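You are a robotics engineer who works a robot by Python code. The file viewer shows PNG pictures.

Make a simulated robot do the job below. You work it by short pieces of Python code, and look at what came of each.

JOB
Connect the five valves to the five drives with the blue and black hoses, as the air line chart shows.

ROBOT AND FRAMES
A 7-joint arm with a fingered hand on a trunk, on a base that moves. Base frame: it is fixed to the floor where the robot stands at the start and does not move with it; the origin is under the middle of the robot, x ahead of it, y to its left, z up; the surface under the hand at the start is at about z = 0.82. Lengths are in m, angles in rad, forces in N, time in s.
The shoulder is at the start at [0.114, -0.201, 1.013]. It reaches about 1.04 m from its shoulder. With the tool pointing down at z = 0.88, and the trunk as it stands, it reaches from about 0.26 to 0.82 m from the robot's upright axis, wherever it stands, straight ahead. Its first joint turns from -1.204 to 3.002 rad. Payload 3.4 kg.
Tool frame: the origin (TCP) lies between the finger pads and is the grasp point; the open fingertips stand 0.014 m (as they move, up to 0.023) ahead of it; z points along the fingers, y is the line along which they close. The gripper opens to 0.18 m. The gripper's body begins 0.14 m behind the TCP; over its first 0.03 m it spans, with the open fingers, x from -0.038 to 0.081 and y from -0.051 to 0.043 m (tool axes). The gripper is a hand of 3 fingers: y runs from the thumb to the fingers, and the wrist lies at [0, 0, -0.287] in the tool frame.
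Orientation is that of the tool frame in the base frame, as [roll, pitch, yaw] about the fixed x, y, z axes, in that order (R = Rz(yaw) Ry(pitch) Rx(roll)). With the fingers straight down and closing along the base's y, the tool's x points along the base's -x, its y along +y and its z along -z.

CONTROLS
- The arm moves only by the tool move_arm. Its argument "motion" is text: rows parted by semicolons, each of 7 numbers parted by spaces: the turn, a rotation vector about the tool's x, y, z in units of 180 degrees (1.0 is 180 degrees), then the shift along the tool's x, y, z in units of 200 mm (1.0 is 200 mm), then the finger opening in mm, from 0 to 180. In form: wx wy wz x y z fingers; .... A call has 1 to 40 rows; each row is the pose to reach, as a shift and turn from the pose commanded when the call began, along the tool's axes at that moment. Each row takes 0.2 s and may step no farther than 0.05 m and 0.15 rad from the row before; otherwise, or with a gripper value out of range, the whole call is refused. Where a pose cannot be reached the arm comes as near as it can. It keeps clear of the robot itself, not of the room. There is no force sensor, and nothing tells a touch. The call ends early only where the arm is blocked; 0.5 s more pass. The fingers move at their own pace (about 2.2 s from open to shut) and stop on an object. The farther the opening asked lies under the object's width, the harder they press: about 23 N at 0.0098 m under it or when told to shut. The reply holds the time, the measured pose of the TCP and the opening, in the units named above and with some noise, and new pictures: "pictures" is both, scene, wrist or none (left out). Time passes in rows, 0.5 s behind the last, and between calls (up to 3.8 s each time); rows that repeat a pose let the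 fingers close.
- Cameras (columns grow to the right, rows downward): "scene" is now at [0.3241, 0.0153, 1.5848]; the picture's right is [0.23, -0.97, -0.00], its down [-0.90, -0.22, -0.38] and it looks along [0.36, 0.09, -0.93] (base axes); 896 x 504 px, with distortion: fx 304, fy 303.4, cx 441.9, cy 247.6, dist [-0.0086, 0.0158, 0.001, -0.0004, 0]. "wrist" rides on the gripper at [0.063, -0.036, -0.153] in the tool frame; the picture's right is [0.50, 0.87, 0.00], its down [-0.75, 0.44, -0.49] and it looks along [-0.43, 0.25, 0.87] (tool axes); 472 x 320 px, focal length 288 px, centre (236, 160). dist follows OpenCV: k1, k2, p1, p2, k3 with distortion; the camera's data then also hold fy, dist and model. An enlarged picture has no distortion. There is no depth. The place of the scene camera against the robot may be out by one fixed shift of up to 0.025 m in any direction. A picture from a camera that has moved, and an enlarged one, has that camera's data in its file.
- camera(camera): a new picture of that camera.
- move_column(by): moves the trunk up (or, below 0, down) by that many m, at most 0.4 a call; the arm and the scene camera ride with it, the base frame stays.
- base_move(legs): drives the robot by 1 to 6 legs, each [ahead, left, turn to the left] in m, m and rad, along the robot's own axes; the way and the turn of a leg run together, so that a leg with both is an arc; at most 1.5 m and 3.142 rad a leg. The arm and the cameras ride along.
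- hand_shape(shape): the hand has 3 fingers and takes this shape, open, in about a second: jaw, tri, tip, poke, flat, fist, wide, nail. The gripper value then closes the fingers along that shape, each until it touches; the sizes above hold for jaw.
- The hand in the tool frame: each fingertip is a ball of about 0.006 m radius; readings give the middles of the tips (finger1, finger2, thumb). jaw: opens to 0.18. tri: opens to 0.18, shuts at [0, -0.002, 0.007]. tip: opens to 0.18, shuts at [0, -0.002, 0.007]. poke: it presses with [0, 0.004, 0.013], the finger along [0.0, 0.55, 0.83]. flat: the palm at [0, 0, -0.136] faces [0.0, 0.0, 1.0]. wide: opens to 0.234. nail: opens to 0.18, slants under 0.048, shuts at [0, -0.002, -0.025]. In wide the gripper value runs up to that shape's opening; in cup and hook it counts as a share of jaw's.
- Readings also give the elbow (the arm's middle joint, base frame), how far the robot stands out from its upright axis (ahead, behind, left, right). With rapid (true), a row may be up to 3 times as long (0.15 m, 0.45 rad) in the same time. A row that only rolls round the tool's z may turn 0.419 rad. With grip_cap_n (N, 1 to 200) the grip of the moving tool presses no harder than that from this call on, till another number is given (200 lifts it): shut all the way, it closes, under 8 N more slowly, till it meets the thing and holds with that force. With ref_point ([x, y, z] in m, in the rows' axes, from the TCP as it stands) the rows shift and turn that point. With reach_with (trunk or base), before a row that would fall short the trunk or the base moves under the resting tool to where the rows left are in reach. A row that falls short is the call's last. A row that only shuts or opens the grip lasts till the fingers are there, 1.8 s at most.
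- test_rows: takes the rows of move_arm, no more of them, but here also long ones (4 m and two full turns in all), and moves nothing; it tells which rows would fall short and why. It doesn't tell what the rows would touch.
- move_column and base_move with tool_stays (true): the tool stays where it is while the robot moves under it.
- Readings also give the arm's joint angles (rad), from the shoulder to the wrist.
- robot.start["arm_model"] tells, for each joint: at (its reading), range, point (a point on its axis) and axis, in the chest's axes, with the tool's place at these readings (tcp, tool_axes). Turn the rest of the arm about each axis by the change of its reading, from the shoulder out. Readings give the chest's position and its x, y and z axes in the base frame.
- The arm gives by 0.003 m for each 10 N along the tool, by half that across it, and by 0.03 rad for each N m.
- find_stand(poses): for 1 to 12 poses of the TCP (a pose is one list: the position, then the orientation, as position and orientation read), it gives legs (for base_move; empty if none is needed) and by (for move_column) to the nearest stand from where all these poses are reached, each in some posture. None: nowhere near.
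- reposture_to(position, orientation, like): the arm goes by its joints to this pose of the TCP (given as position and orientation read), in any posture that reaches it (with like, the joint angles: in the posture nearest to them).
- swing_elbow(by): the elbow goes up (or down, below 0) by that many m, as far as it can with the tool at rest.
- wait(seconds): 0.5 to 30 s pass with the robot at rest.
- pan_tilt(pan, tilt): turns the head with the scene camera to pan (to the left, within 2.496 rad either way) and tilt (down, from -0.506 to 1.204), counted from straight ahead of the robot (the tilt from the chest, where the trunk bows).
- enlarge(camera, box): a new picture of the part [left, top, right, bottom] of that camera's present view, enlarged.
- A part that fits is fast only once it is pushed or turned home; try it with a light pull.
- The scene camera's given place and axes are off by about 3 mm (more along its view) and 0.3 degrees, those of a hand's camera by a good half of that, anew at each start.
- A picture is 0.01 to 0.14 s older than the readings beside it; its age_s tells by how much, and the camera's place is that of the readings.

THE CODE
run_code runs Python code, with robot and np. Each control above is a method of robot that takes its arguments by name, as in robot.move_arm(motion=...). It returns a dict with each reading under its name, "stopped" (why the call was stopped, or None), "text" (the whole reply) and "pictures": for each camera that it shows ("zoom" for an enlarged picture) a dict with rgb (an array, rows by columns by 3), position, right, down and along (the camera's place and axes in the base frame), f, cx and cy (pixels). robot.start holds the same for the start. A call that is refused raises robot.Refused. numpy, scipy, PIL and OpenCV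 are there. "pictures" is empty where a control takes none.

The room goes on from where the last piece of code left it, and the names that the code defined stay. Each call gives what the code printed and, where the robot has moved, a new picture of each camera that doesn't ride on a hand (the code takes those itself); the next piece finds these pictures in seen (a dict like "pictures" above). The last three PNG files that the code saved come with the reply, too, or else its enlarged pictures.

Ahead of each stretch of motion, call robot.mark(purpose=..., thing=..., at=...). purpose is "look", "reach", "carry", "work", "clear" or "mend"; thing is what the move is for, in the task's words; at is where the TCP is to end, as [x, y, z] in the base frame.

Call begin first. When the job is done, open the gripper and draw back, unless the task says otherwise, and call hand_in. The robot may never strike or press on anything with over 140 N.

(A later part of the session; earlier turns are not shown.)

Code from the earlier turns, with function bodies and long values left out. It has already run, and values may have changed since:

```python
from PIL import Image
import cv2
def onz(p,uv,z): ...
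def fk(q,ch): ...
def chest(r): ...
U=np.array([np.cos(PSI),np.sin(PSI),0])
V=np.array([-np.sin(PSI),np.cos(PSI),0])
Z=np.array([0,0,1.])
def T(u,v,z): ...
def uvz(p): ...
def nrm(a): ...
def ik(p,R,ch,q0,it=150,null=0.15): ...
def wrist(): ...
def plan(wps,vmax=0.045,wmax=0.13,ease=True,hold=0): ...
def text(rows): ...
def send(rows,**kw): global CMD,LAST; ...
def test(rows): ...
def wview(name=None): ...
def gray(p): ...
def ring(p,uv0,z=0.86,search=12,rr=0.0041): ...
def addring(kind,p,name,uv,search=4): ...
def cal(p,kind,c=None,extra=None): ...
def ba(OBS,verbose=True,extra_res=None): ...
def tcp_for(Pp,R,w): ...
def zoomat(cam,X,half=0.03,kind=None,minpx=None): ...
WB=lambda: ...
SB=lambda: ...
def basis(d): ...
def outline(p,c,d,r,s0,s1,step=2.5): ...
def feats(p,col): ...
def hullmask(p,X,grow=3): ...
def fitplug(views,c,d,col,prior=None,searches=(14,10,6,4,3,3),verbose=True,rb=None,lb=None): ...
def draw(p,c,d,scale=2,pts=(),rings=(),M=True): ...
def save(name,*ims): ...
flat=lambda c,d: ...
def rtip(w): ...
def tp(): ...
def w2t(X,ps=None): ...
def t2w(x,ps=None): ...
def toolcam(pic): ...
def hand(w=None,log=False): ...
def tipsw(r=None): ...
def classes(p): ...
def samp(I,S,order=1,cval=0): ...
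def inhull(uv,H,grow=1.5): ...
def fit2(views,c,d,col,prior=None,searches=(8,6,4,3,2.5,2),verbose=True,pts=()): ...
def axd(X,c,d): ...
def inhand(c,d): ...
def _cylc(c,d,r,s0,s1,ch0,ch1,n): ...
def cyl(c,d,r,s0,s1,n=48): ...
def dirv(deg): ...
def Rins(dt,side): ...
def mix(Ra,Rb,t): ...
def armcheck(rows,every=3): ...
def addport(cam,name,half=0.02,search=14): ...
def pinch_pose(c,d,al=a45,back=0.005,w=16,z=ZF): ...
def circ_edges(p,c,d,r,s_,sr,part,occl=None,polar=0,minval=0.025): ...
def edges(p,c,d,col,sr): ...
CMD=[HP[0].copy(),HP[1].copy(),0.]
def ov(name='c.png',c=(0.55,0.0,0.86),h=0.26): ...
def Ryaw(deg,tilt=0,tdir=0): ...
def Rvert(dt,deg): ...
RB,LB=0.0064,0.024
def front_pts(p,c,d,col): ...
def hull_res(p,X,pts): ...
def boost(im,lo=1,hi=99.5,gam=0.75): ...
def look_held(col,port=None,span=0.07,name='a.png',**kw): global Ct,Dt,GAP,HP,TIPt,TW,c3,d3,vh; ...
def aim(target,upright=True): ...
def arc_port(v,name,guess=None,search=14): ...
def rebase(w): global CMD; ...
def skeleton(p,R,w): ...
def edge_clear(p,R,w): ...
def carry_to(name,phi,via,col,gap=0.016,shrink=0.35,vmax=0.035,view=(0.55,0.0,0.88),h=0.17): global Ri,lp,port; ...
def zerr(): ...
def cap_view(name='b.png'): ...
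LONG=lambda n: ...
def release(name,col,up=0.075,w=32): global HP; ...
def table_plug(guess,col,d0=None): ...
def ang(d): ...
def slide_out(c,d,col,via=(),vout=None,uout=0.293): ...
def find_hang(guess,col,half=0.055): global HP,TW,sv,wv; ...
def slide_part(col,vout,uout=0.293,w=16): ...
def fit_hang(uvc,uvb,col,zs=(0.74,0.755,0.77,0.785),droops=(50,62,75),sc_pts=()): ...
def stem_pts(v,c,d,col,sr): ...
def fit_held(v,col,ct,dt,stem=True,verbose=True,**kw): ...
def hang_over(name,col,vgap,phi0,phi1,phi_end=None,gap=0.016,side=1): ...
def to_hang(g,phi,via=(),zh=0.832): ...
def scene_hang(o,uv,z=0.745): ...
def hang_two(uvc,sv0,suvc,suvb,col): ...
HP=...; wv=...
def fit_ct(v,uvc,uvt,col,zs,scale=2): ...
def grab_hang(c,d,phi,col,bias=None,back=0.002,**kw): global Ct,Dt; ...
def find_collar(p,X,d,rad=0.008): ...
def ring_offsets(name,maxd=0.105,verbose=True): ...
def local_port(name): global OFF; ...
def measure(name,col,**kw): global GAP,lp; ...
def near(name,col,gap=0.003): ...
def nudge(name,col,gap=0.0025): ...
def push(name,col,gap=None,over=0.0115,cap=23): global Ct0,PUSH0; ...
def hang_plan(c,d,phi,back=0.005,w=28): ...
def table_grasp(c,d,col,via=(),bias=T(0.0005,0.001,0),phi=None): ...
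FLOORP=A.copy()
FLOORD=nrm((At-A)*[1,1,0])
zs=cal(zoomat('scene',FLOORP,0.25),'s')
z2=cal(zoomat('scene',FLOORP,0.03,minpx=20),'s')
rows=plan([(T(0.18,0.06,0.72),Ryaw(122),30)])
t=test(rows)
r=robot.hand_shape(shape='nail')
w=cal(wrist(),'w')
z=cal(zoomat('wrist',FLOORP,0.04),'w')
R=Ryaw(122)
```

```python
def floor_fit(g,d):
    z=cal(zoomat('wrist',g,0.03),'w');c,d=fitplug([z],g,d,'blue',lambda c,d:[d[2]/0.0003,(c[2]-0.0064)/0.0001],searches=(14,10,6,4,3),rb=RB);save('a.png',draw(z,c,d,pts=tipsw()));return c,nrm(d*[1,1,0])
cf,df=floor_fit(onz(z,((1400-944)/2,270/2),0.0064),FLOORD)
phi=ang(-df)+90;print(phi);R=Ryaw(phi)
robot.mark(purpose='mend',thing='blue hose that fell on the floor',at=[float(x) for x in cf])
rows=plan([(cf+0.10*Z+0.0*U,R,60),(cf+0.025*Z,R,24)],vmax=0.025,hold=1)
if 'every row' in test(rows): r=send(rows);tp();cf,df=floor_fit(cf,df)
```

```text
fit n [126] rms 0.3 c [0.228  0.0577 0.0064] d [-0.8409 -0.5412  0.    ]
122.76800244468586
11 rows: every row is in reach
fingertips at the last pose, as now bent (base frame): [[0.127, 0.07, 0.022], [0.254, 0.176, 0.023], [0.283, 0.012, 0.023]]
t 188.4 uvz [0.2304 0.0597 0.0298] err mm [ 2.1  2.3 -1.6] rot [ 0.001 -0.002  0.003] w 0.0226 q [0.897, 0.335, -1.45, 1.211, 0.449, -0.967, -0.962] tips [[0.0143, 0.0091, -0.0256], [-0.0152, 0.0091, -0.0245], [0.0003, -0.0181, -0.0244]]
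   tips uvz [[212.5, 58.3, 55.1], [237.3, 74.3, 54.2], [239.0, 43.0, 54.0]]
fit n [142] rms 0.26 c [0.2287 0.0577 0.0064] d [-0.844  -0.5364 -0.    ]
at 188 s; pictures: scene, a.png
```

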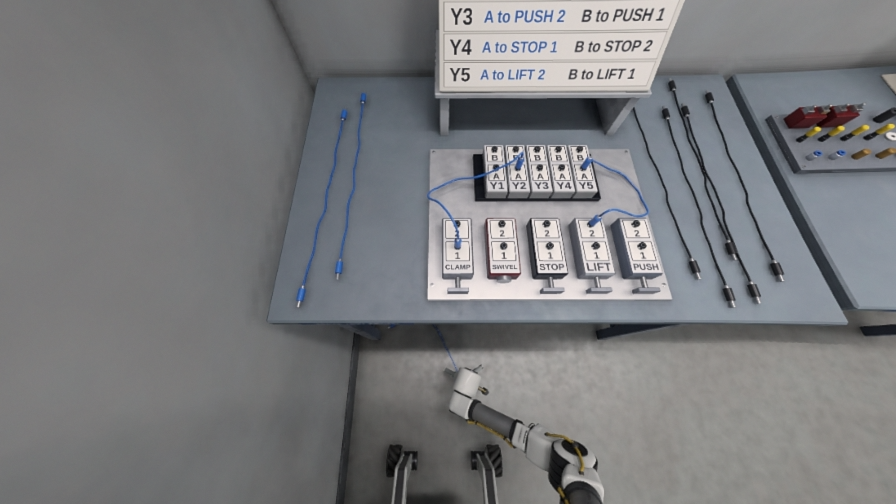

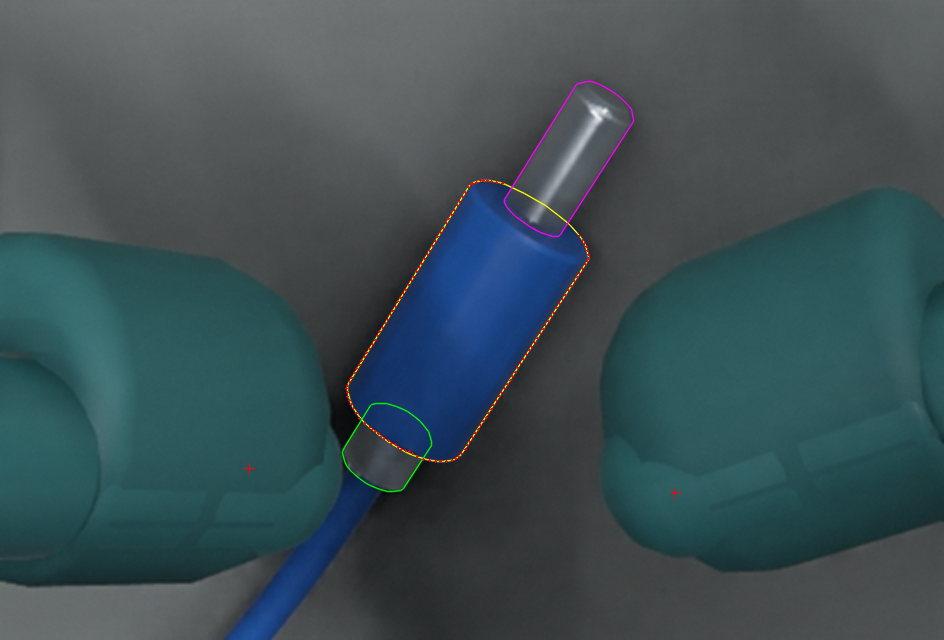

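```python
H=hand();bias=H[0]-CMD[0];print(np.round(uvz(bias)*1e3,1))
R=Ryaw(ang(-df)+90);p=np.array([cf[0],cf[1],0.003])-R@np.array([0,-0.0035,-0.025])-bias*[1,1,0.3]
rows=plan([(p+0.004*Z,R,24)],vmax=0.02)+[(p,R,24),(p,R,24)]
send(rows);tp()
send([(p,R,0),(p,R,0)],grip_cap_n=5);tp()
send([(p+h*Z,R,0) for h in (0.006,0.014,0.022,0.032)]);tp()
h=zoomat('wrist',tipsw().mean(0),0.03);save('a.png',cv2.resize(boost(h['rgb']),None,fx=2,fy=2,interpolation=cv2.INTER_CUBIC))
```

```text
[ 1.5  0.7 -1.8]
t 189.9 uvz [ 0.2274  0.0602 -0.0201] err mm [2.1 0.5 1.4] rot [ 0.003 -0.003 -0.002] w 0.0249 q [0.89, 0.209, -1.466, 0.925, 0.48, -0.812, -1.016] tips [[0.0155, 0.0092, -0.0251], [-0.0162, 0.0093, -0.0245], [0.0003, -0.0164, -0.026]]
   tips uvz [[208.6, 59.4, 6.4], [235.4, 76.4, 5.9], [235.2, 45.9, 7.3]]
t 191.0 uvz [ 0.2283  0.0584 -0.0197] err mm [ 3.2 -1.2  1.8] rot [ 0.    -0.003 -0.002] w 0.0178 q [0.892, 0.208, -1.466, 0.92, 0.482, -0.81, -1.019] tips [[0.0081, 0.0059, -0.0259], [-0.0084, 0.0053, -0.0261], [0.0002, -0.0151, -0.0273]]
   tips uvz [[219.5, 59.6, 6.8], [233.8, 67.9, 7.0], [237.4, 46.1, 8.2]]
t 192.5 uvz [0.2286 0.0609 0.0097] err mm [ 3.2  1.3 -0.8] rot [ 0.003  0.    -0.002] w 0.015 q [0.888, 0.288, -1.445, 1.107, 0.454, -0.913, -0.981] tips [[0.0081, 0.0059, -0.0259], [-0.0093, 0.0061, -0.0252], [0.0002, -0.0152, -0.0262]]
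   tips uvz [[218.0, 60.2, 36.0], [232.6, 69.6, 35.3], [236.0, 46.6, 36.3]]
at 192 s; pictures: scene, a.png
```

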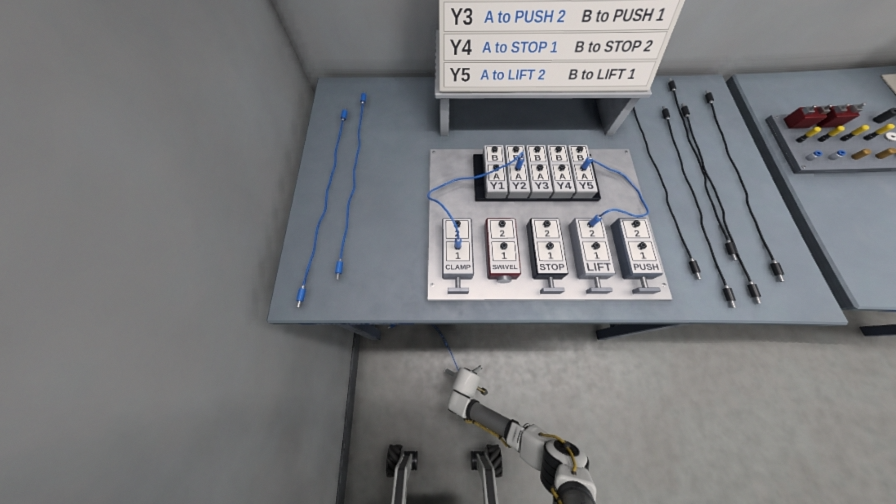

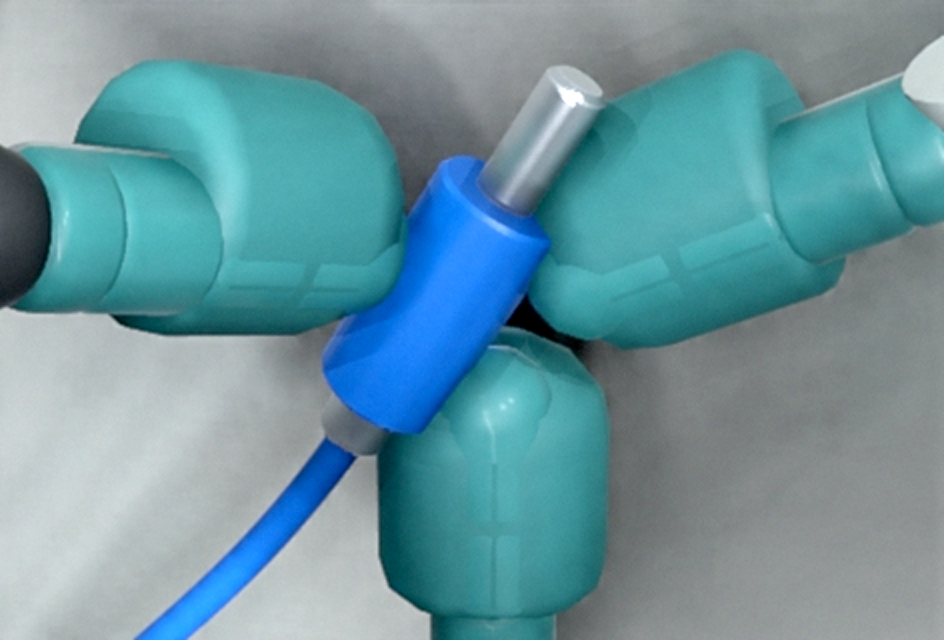

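```python
def cross_fit(col,g=None,d=None,name='a.png'):
    global HP,XC,XD
    HP=hand();t=tipsw();g=0.5*(0.5*(t[0]+t[1])+t[2]) if g is None else g;d=HP[1][:,0] if d is None else d
    z=cal(zoomat('wrist',g,0.03),'w');best=None
    for dz in (0,0.004,-0.004):
        c,dd=fit2([z],g+dz*Z,d,col,searches=(12,9,7,5,4,3,2.5),verbose=False)
        if best is None or fit2.score>best[0]: best=(fit2.score,c,dd,fitplug.M)
    s_,c,dd,fitplug.M=best;XC,XD=w2t(c,HP),HP[1].T@dd
    print('score',round(s_),'c',uvz(c),'d',uvz(dd),'tool',np.round(XC*1e3,1),np.round(XD,2));save(name,draw(z,c,dd,pts=t));return c,dd
c,d=cross_fit('blue')
```

```text
score 124 c [0.231  0.0557 0.0341] d [-0.8444 -0.5353  0.02  ] tool [ -0.5  -4.8 -24. ] [ 1.    0.   -0.02]
at 192 s; pictures: a.png
```

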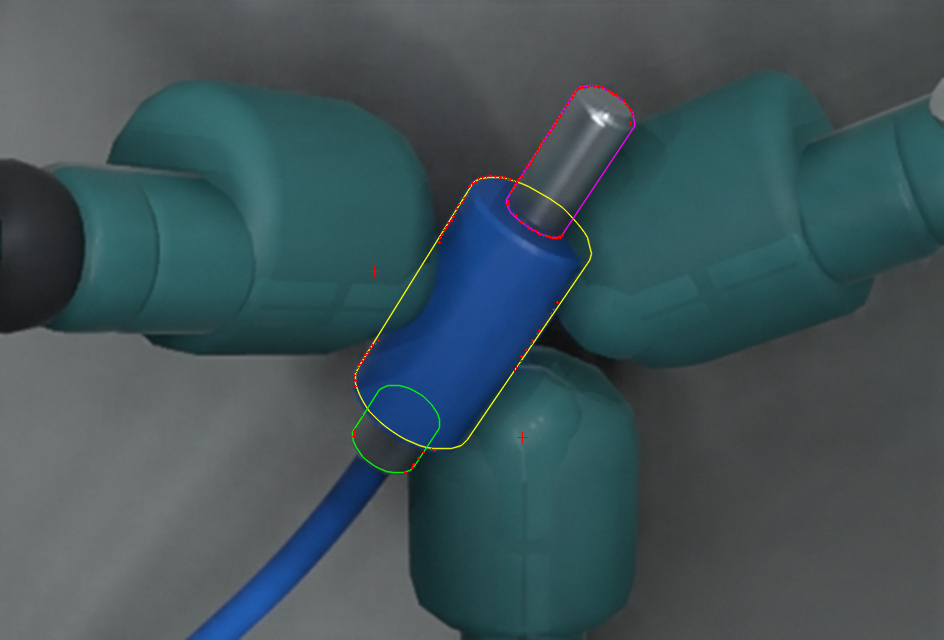

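```python
robot.mark(purpose='mend',thing='blue hose back onto the bench',at=[float(x) for x in T(0.70,0.24,0.83)])
rows=plan([(T(0.215,0.07,0.10),Ryaw(118),0),(T(0.17,0.14,0.33),Ryaw(80),0)],vmax=0.03)
if 'every row' in test(rows):
    send(rows);c,d=cross_fit('blue')
    if np.linalg.norm(XC-[0,-.005,-.024])<0.004:
        r=robot.move_column(by=0.4);print(r['stopped'],r['trunk travel left (down, up)'],uvz(r['position']))
        r=robot.move_column(by=0.10);LAST=r;rebase(0);print(r['stopped'],r['trunk travel left (down, up)'],uvz(r['position']),r['joint angles'],r['fingertips']);c,d=cross_fit('blue')
```

```text
13 rows: every row is in reach
fingertips at the last pose, as now bent (base frame): [[0.145, 0.166, 0.355], [0.163, 0.165, 0.354], [0.153, 0.144, 0.355]]
t 195.5 uvz [0.1721 0.1381 0.3295] err mm [ 2.3 -1.6 -0.5] rot [ 0.008 -0.002 -0.004] w 0.0147 q [0.754, 0.361, -1.192, 2.176, 0.323, -1.887, -0.089] tips [[0.0072, 0.0062, -0.0256], [-0.0071, 0.0053, -0.0257], [0.0002, -0.0152, -0.0262]]
score 104 c [0.1724 0.1332 0.3512] d [-0.9795  0.2005 -0.0193] tool [ -2.2  -3.7 -20.7] [1.   0.02 0.02]
at 196 s; pictures: scene, a.png
```

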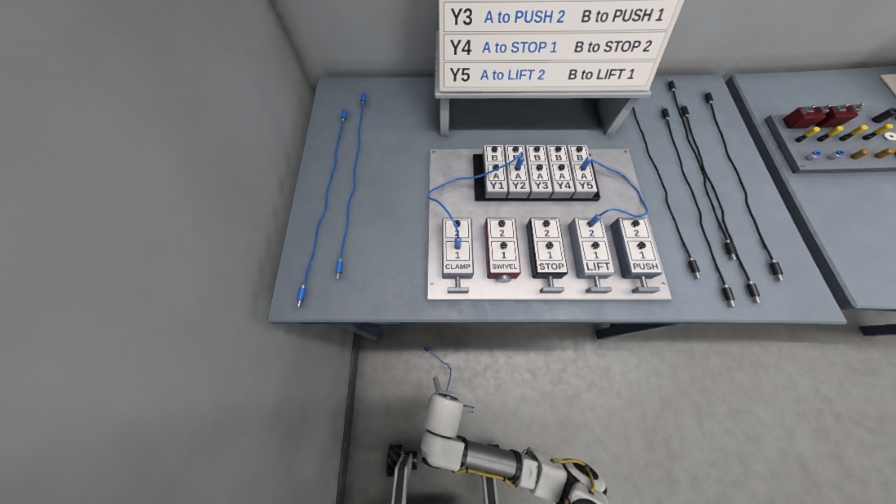

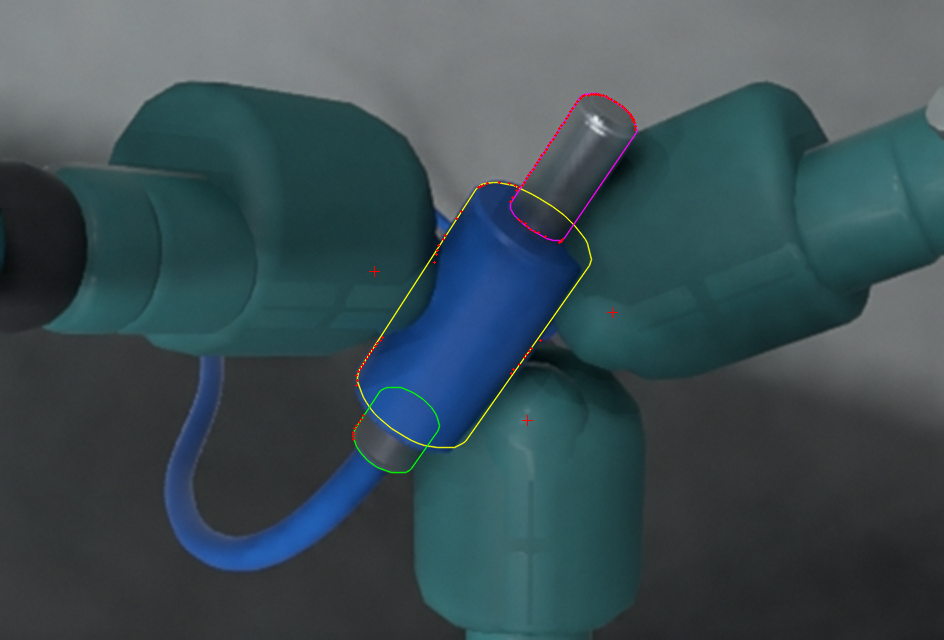

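```python
r=robot.move_column(by=0.4);print(r['stopped'],r['trunk travel left (down, up)'],uvz(r['position']))
r=robot.move_column(by=0.10);LAST=r;rebase(0);print(r['stopped'],r['trunk travel left (down, up)'],uvz(r['position']),r['joint angles'],r['fingertips'],uvz(r['elbow']));c,d=cross_fit('blue')
```

```text
None [-0.413, 0.13] [0.1715 0.1401 0.7279]
None [-0.513, 0.03] [0.172  0.139  0.8287] [0.497, 0.297, -1.122, 1.817, 0.581, -1.745, -0.22] [[0.0078, 0.0051, -0.026], [-0.0066, 0.0051, -0.0265], [0.0006, -0.015, -0.0253]] [-0.0445 -0.1543  1.0779]
score 99 c [0.1747 0.1339 0.8501] d [-0.9779  0.1977  0.0686] tool [ -2.2  -4.2 -20.3] [ 1.    0.02 -0.07]
at 204 s; pictures: scene, a.png
```

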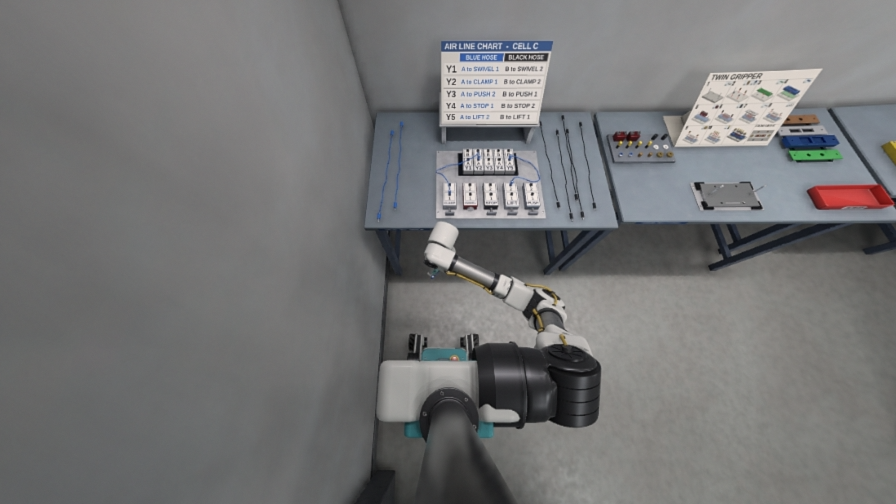

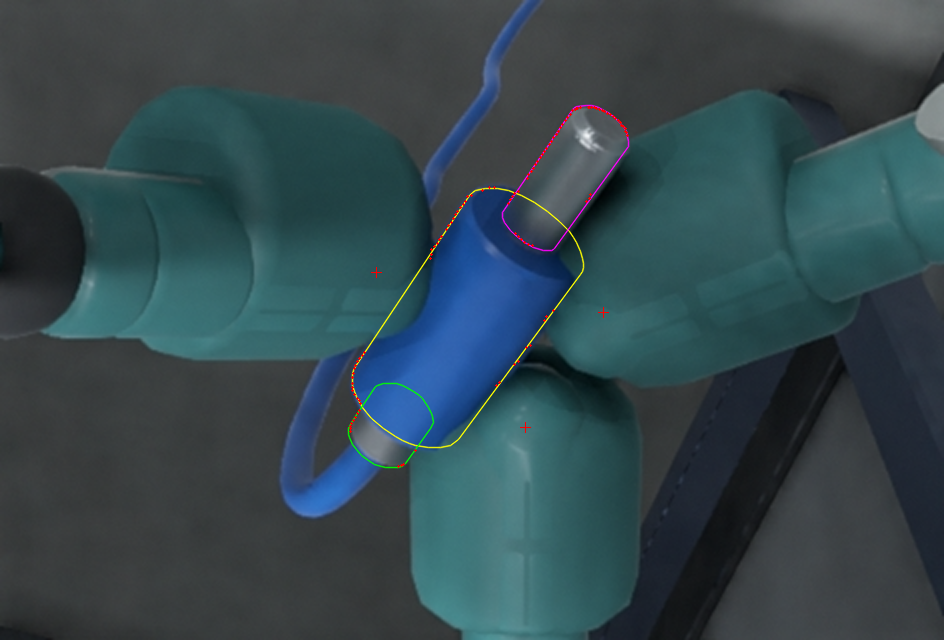

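```python
NT=np.array([0,-0.0045,-0.024])
def nailp(P,R): return P-R@NT
R1=Ryaw(-10);R2=Ryaw(-75,15,205)
rows=plan([(nailp(T(0.22,0.24,0.965),R1),R1,0)],vmax=0.04,wmax=0.14)
if 'every row' in test(rows):
    send(rows)
    r=robot.base_move(legs=[[0.27,0,0]]);LAST=r;rebase(0);print(r['stopped'],r['robot x, y, heading'],uvz(r['position']),r['fingertips'],uvz(r['elbow']))
    rows=plan([(nailp(T(0.70,0.24,0.975),R2),R2,0)],vmax=0.035)
    if 'every row' in test(rows): send(rows)
    else: armcheck(rows)
    c,d=cross_fit('blue');o=ov('b.png',(0.5,0.22,0.83),0.25)
```

```text
13 rows: every row is in reach
fingertips at the last pose, as now bent (base frame): [[0.198, 0.274, 0.967], [0.197, 0.258, 0.966], [0.176, 0.267, 0.965]]
t 212.0 uvz [0.2212 0.2401 0.9398] err mm [-3.3  0.5 -1.2] rot [-0.005 -0.     0.004] w 0.0149 q [0.607, -0.065, -0.956, 1.635, 0.497, -2.014, 1.276] tips [[0.0078, 0.0051, -0.026], [-0.0082, 0.0048, -0.0262], [-0.0004, -0.015, -0.0254]]
None [-0.0045, 0.1299, 0.129] [0.4882 0.2439 0.9401] [[0.0068, 0.0054, -0.0254], [-0.0082, 0.0048, -0.0262], [-0.0003, -0.0159, -0.0251]] [ 0.2663 -0.0162  1.1021]
11 rows: every row is in reach
fingertips at the last pose, as now bent (base frame): [[0.676, 0.316, 0.978], [0.662, 0.311, 0.974], [0.662, 0.333, 0.976]]
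t 217.5 uvz [0.7058 0.2393 0.9518] err mm [-1.1  0.9  0.2] rot [ 0.003  0.002 -0.001] w 0.0142 q [0.81, -0.234, -0.639, 1.038, 0.25, -1.559, 1.997] tips [[0.0082, 0.0058, -0.0261], [-0.0084, 0.0069, -0.0254], [0.0006, -0.0152, -0.0255]]
score 127 c [0.6981 0.2387 0.9737] d [0.8792 0.2089 0.4283] tool [ -1.   -4.5 -23.2] [ 0.98  0.01 -0.18]
at 218 s; pictures: scene, a.png, b.png
```

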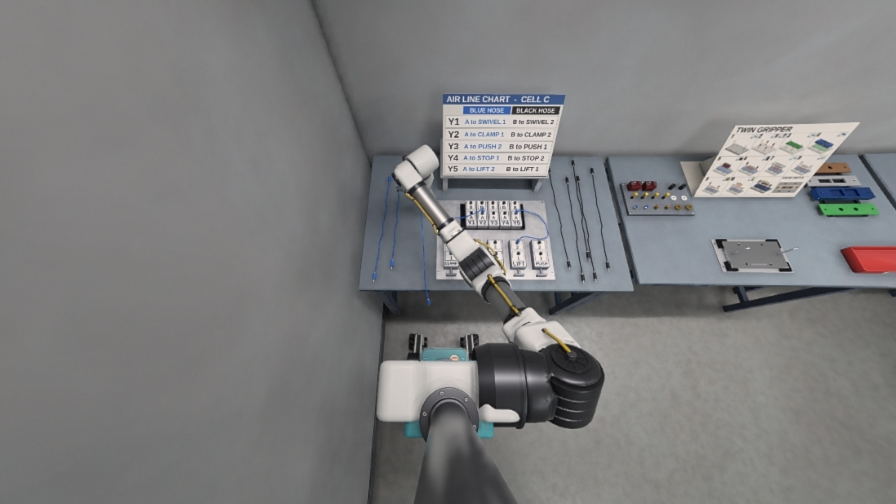

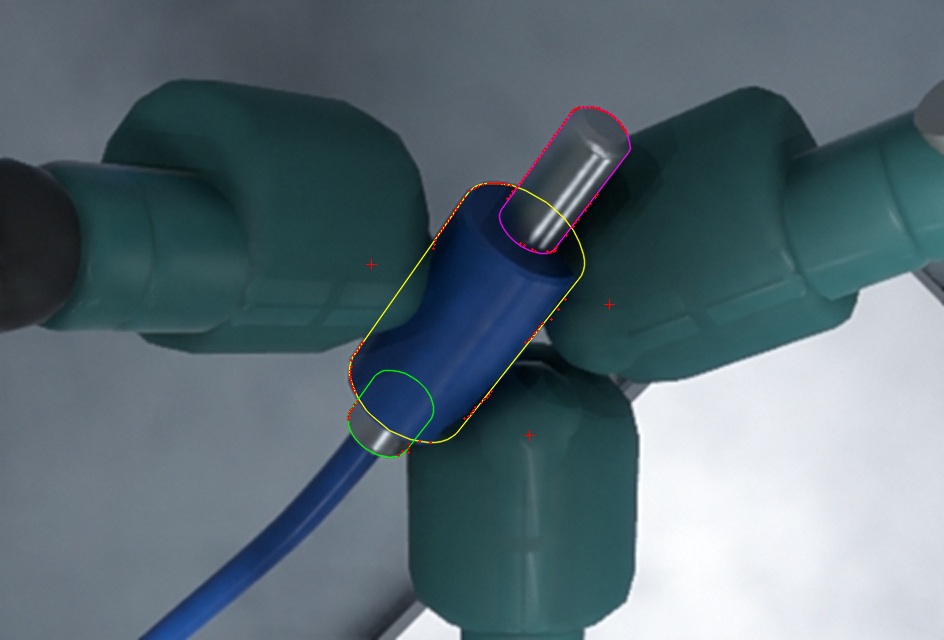

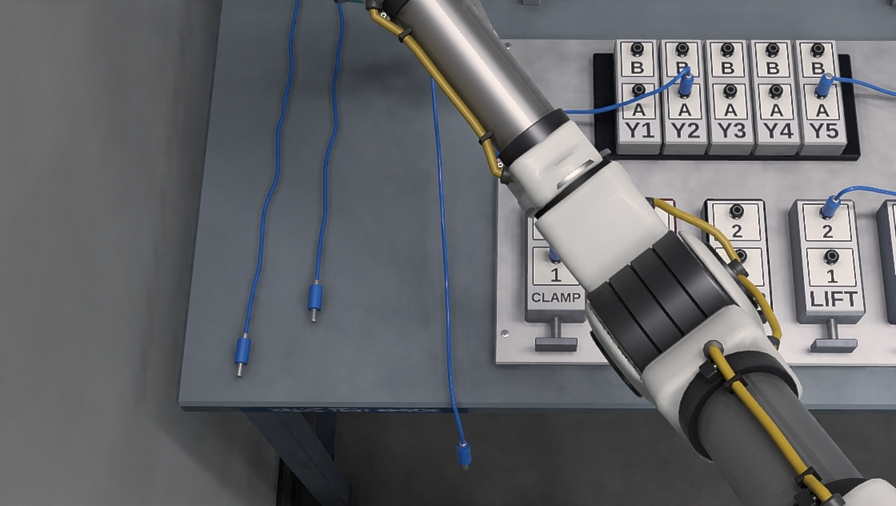

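```python
print('elbow',uvz(LAST['elbow']),'chest',uvz(LAST['chest position']))
g2,sv0=scene_hang(o,(463,455),z=0.77);save('a.png',draw(sv0,None,None,scale=1))
for dz in (0,-0.05,-0.08,-0.11,-0.14):
    ch=chest(LAST);ch=(ch[0]+dz*Z,ch[1]);q,e,m=ik(nailp(T(0.735,0.24,0.832),R2),R2,ch,np.array(LAST['joint angles']),it=60,null=0.02);P=fk(q,ch)[2];print(dz,np.round(q,2),round(e,4),np.round(uvz(P[3]),3),np.linalg.norm(P[5]-P[1]))
```

```text
elbow [0.3175 0.0406 1.1712] chest [0.0164 0.1309 1.406 ]
guess [0.3125 0.2021 0.77  ]
0 [ 1.15 -0.23 -1.98  0.46  1.56 -0.84  2.13] 0.0212 [0.363 0.05  1.245] 0.7537174712493324
-0.05 [ 1.02 -0.32 -0.86  0.37  0.53 -1.1   1.94] 0.0 [0.347 0.078 1.186] 0.7485417095139972
-0.08 [ 0.96 -0.28 -0.76  0.58  0.41 -1.24  1.97] 0.0 [0.344 0.059 1.136] 0.738279434704219
-0.11 [ 0.95 -0.25 -0.74  0.7   0.39 -1.34  1.98] 0.0 [0.345 0.05  1.102] 0.7291071786296774
-0.14 [ 0.96 -0.24 -0.72  0.79  0.39 -1.42  1.99] 0.0 [0.348 0.045 1.073] 0.7210670140318212
at 218 s; pictures: a.png
```

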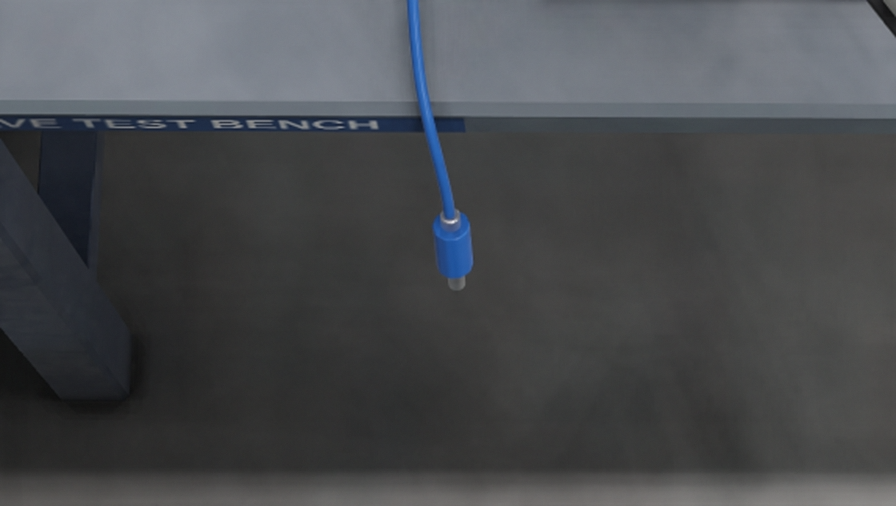

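```python
r=robot.move_column(by=-0.11);LAST=r;rebase(0);print(r['stopped'],uvz(r['position']),uvz(r['elbow']))
rows=plan([(nailp(T(0.728,0.24,0.845),R2),R2,0),(nailp(T(0.738,0.24,0.8315),R2),R2,0)],vmax=0.015)
if 'every row' in test(rows): send(rows);tp()
c,d=cross_fit('blue');o=ov('b.png',(0.5,0.22,0.83),0.25)
```

```text
None [0.7055 0.2395 0.8407] [0.2954 0.0954 1.0599]
6 rows: every row is in reach
fingertips at the last pose, as now bent (base frame): [[0.716, 0.321, 0.835], [0.702, 0.314, 0.83], [0.701, 0.338, 0.832]]
t 221.5 uvz [0.7466 0.2403 0.8073] err mm [ 1.6  2.3 -0.8] rot [ 0.003 -0.004 -0.   ] w 0.0143 q [0.929, -0.33, -0.515, 0.684, 0.178, -1.354, 1.897] tips [[0.0082, 0.0055, -0.0267], [-0.0063, 0.0055, -0.0271], [-0.0002, -0.0151, -0.0248]]
   tips uvz [[749.3, 231.3, 834.4], [735.6, 227.7, 831.0], [736.5, 249.3, 831.3]]
score 75 c [0.738  0.2383 0.8239] d [0.9767 0.1931 0.0939] tool [ -3.3  -3.7 -18.6] [0.98 0.07 0.16]
at 222 s; pictures: scene, a.png, b.png
```

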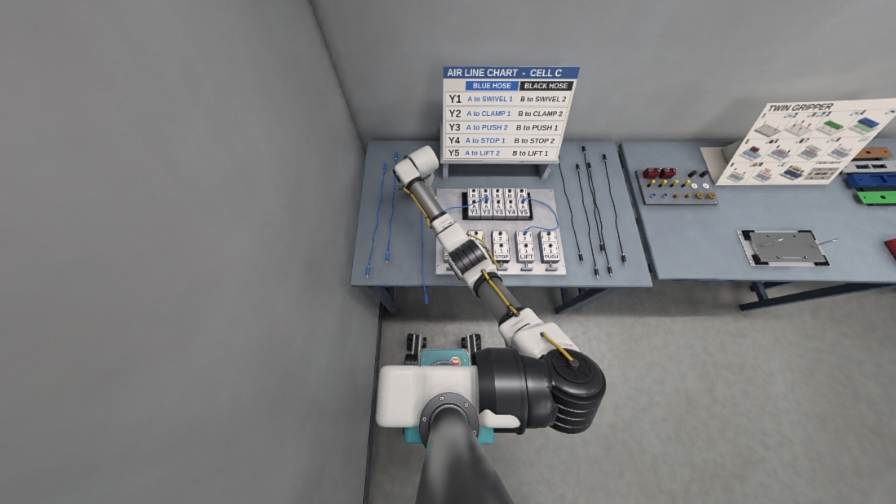

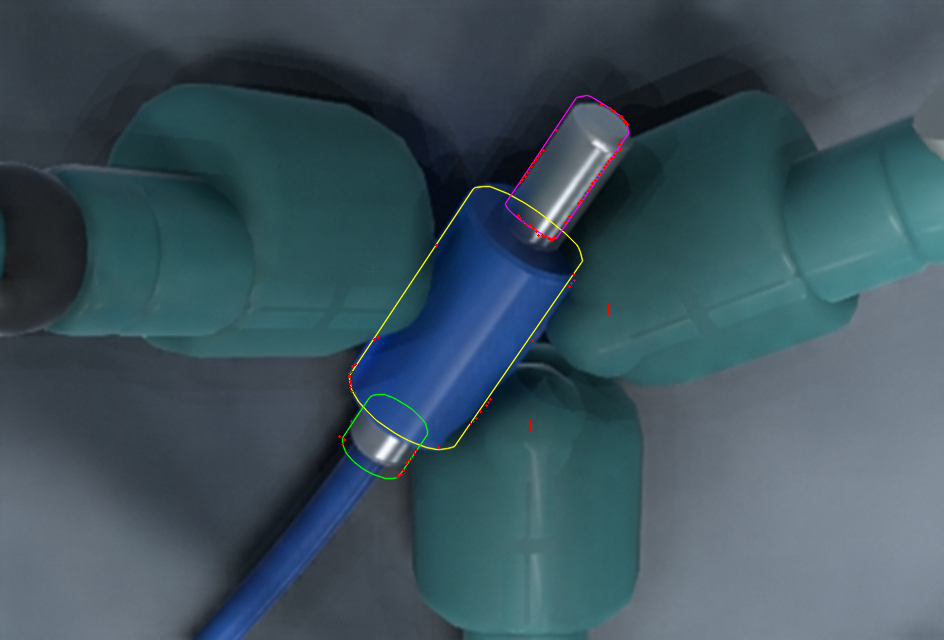

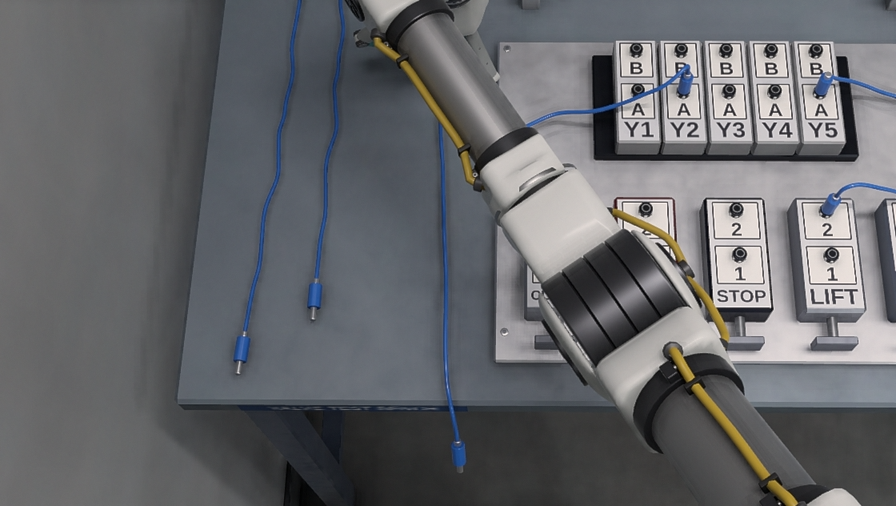

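```python
p=nailp(T(0.743,0.24,0.8285),R2)
send([(p,R2,0),(p,R2,0),(p,R2,24)]);tp()
ims=[];
for i in range(2):
    h=zoomat('wrist',T(0.74,0.24,0.826),0.035);ims.append(boost(h['rgb']));print(h.get('age_s'))
save('a.png',*ims);o=ov('b.png',(0.5,0.22,0.83),0.25)
```

```text
t 223.4 uvz [0.7512 0.2397 0.8044] err mm [ 1.2  1.6 -0.7] rot [ 0.001 -0.001 -0.   ] w 0.0213 q [0.969, -0.34, -0.518, 0.599, 0.199, -1.312, 1.89] tips [[0.0115, 0.0071, -0.0264], [-0.0109, 0.0087, -0.0275], [-0.0001, -0.0176, -0.025]]
   tips uvz [[757.6, 231.5, 832.5], [736.8, 224.4, 827.8], [740.6, 252.6, 829.3]]
0.089
0.089
at 224 s; pictures: scene, a.png, b.png
```

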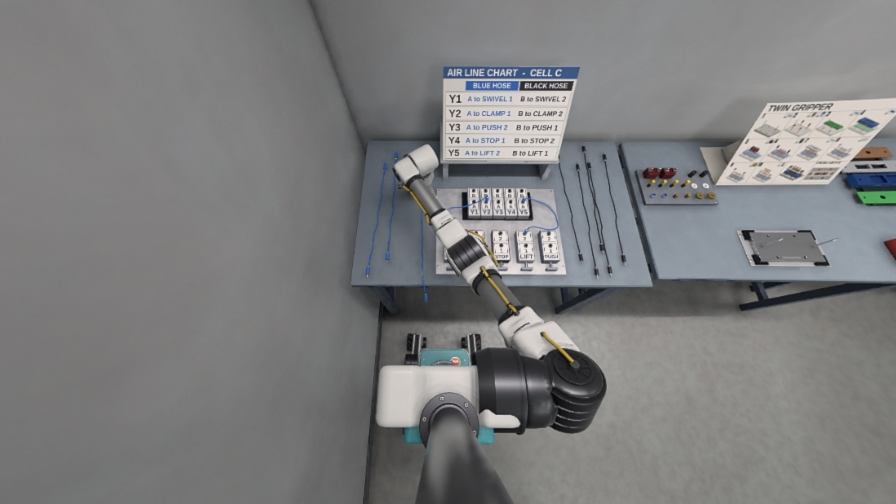

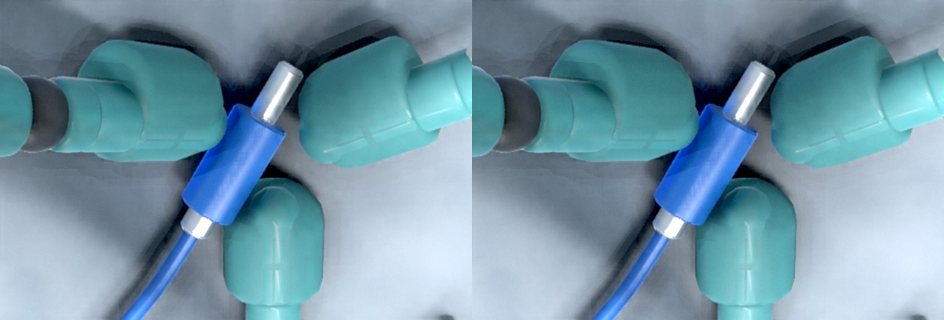

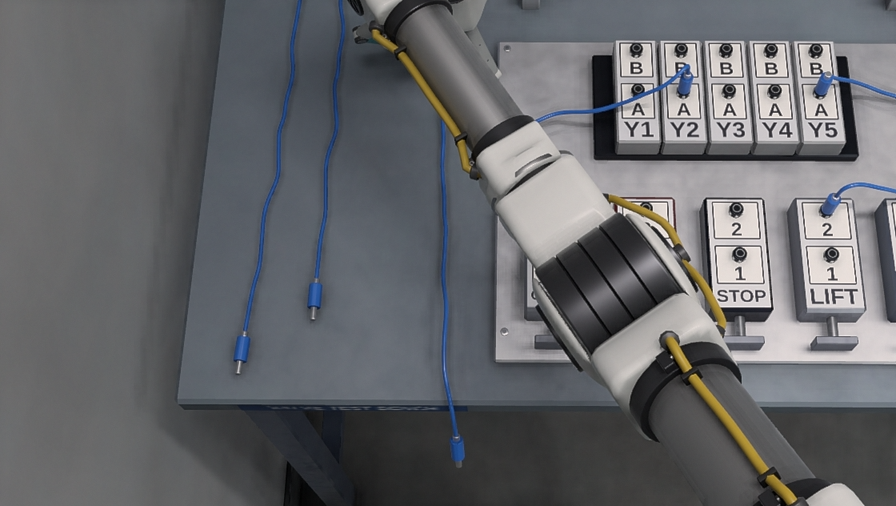

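```python
h=zoomat('wrist',T(0.74,0.24,0.826),0.035);im2=boost(h['rgb'])
def bl(im): 
    m=(im[...,2].astype(int)>im[...,1]+45)&(im[...,2].astype(int)>im[...,0]+80);y,x=np.nonzero(m[:230]);return np.array([x.mean(),y.mean(),len(x)])
print(bl(ims[0]),bl(im2))
if np.linalg.norm((bl(ims[0])-bl(im2))[:2])<4:
    robot.mark(purpose='mend',thing='blue hose, hanging end',at=[float(x) for x in T(0.31,0.205,0.77)])
    send([(CMD[0]+0.012*Z,CMD[1],30)])
    r=robot.move_column(by=0.11);LAST=r;rebase(30)
    rows=plan([(T(0.40,0.22,0.94),Ryaw(40,2),30)],vmax=0.045,wmax=0.145)
    if 'every row' in test(rows):
        send(rows);r=robot.hand_shape(shape='tip');LAST=r;CMD[2]=180
        print(uvz(r['elbow']),r['trunk travel left (down, up)']);o=ov('b.png',(0.55,0.22,0.83),0.28)
```

```text
[  332.5901   165.0199 13752.    ] [  330.7881   165.0369 13510.    ]
t 224.5 uvz [0.752  0.2397 0.814 ] err mm [ 2.   1.7 -3.1] rot [ 0.004 -0.001  0.   ] w 0.0311 q [0.965, -0.323, -0.553, 0.648, 0.232, -1.344, 1.908] tips [[0.018, 0.0116, -0.025], [-0.0197, 0.011, -0.0252], [-0.0002, -0.0206, -0.0243]]
16 rows: every row is in reach
fingertips at the last pose, as now bent (base frame): [[0.364, 0.287, 0.966], [0.391, 0.263, 0.964], [0.356, 0.252, 0.966]]
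t 230.8 uvz [0.3987 0.2223 0.9417] err mm [-1.6  2.1  1.7] rot [-0.001  0.006  0.001] w 0.0305 q [0.651, 0.152, -1.178, 1.963, 0.768, -2.002, 0.752] tips [[0.018, 0.0116, -0.025], [-0.0185, 0.0107, -0.0239], [-0.0002, -0.0206, -0.0243]]
[ 0.2747 -0.0963  1.1089] [-0.512, 0.03]
at 232 s; pictures: scene, b.png
```

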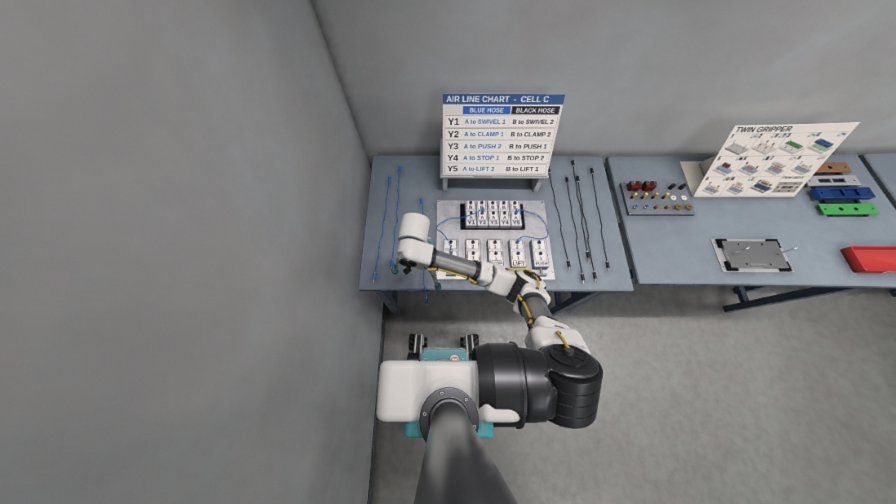

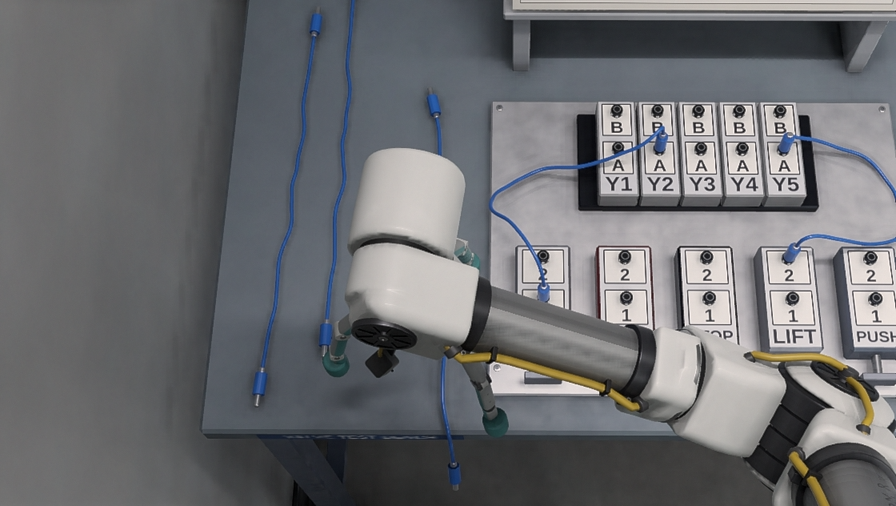

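```python
g2,sv0=scene_hang(o,(454,472),z=0.772);Image.fromarray(sv0['rgb']).save('c.png')
robot.mark(purpose='reach',thing='blue hose (for Y4 A)',at=[float(x) for x in g2])
hv=T(0.300,g2@V,0.835)
rows=plan([(T(0.33,g2@V,0.915),Ryaw(85,5),70),(hv,Ryaw(120,6),38)],vmax=0.03,wmax=0.14)
if 'every row' in test(rows): send(rows);find_hang(g2,'blue',half=0.045)
```

```text
guess [0.3182 0.2078 0.772 ]
12 rows: every row is in reach
fingertips at the last pose, as now bent (base frame): [[0.179, 0.231, 0.837], [0.307, 0.327, 0.823], [0.327, 0.166, 0.824]]
t 234.7 uvz [0.2984 0.207  0.8367] err mm [-1.5 -1.   1.7] rot [-0.002 -0.     0.003] w 0.0365 q [0.873, 0.312, -1.745, 2.026, 0.906, -1.527, -0.309] tips [[0.0211, 0.0115, 0.0071], [-0.0214, 0.0127, 0.0073], [-0.0009, -0.0249, 0.0083]]
at 235 s; pictures: scene, c.png, a.png
```

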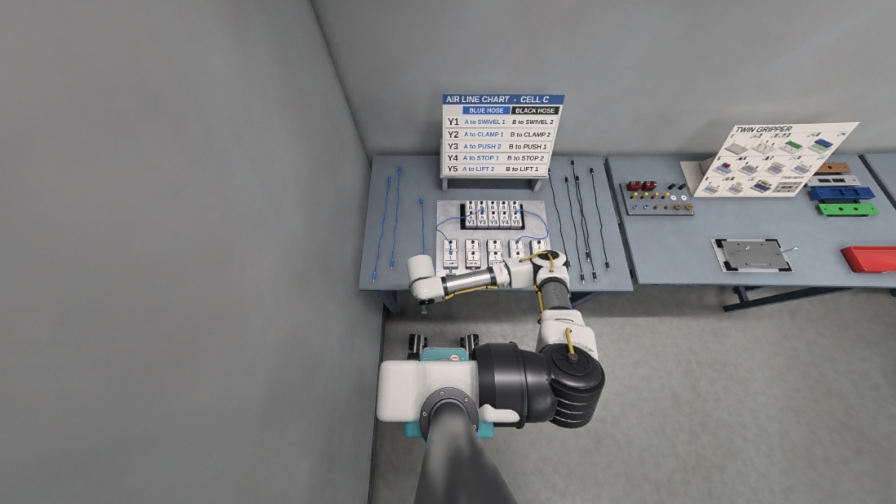

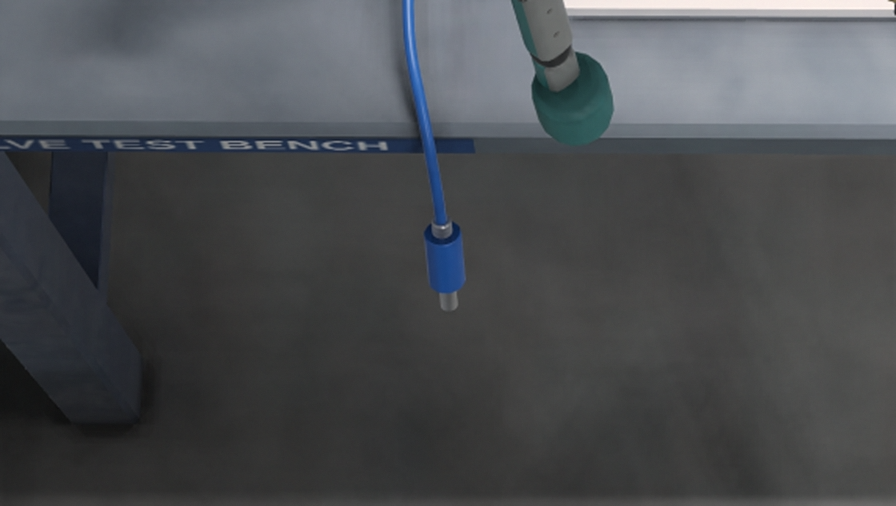

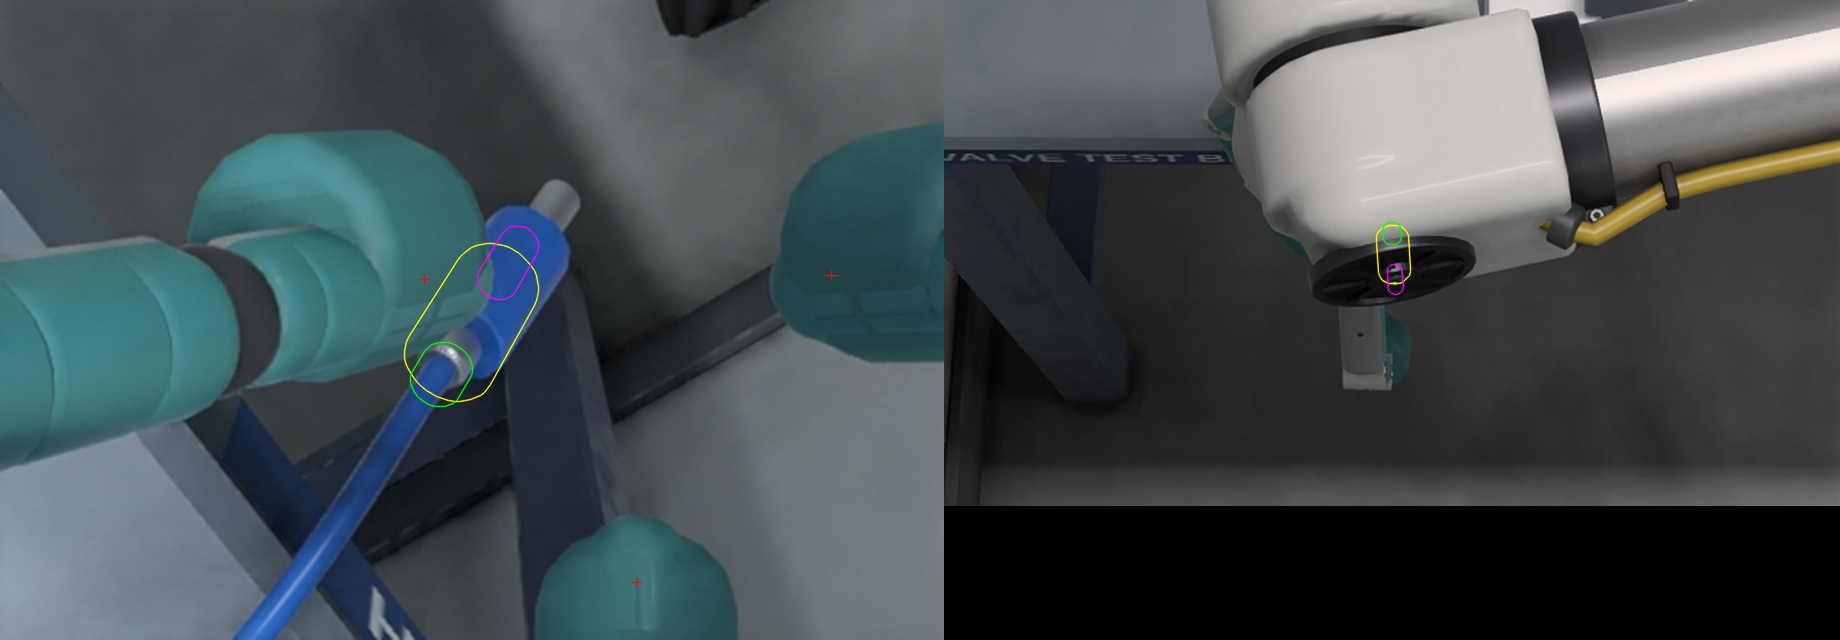

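```python
cc,dd=fit_ct(wv,(447,366),(560,196),'blue',(0.755,0.762,0.769,0.776,0.783))
w3=cal(zoomat('wrist',cc,0.025),'w');c4,d4=fit2([w3],cc,dd,'blue',searches=(9,7,5,4,3,2.5,2));save('b.png',draw(w3,c4,d4))
```

```text
87 [0.3153 0.2099 0.7567] [-0.5623 -0.0827 -0.8228]
81 [0.3158 0.2112 0.7521] [-0.5721 -0.0943 -0.8147]
79 [0.3155 0.2105 0.7547] [-0.5672 -0.088  -0.8189]
fit {'body': 118, 'collar': 20, 'stem': 33} score 141.0 c [0.3133 0.2057 0.7718] d [-0.5284 -0.0472 -0.8477]
at 235 s; pictures: a.png, b.png
```

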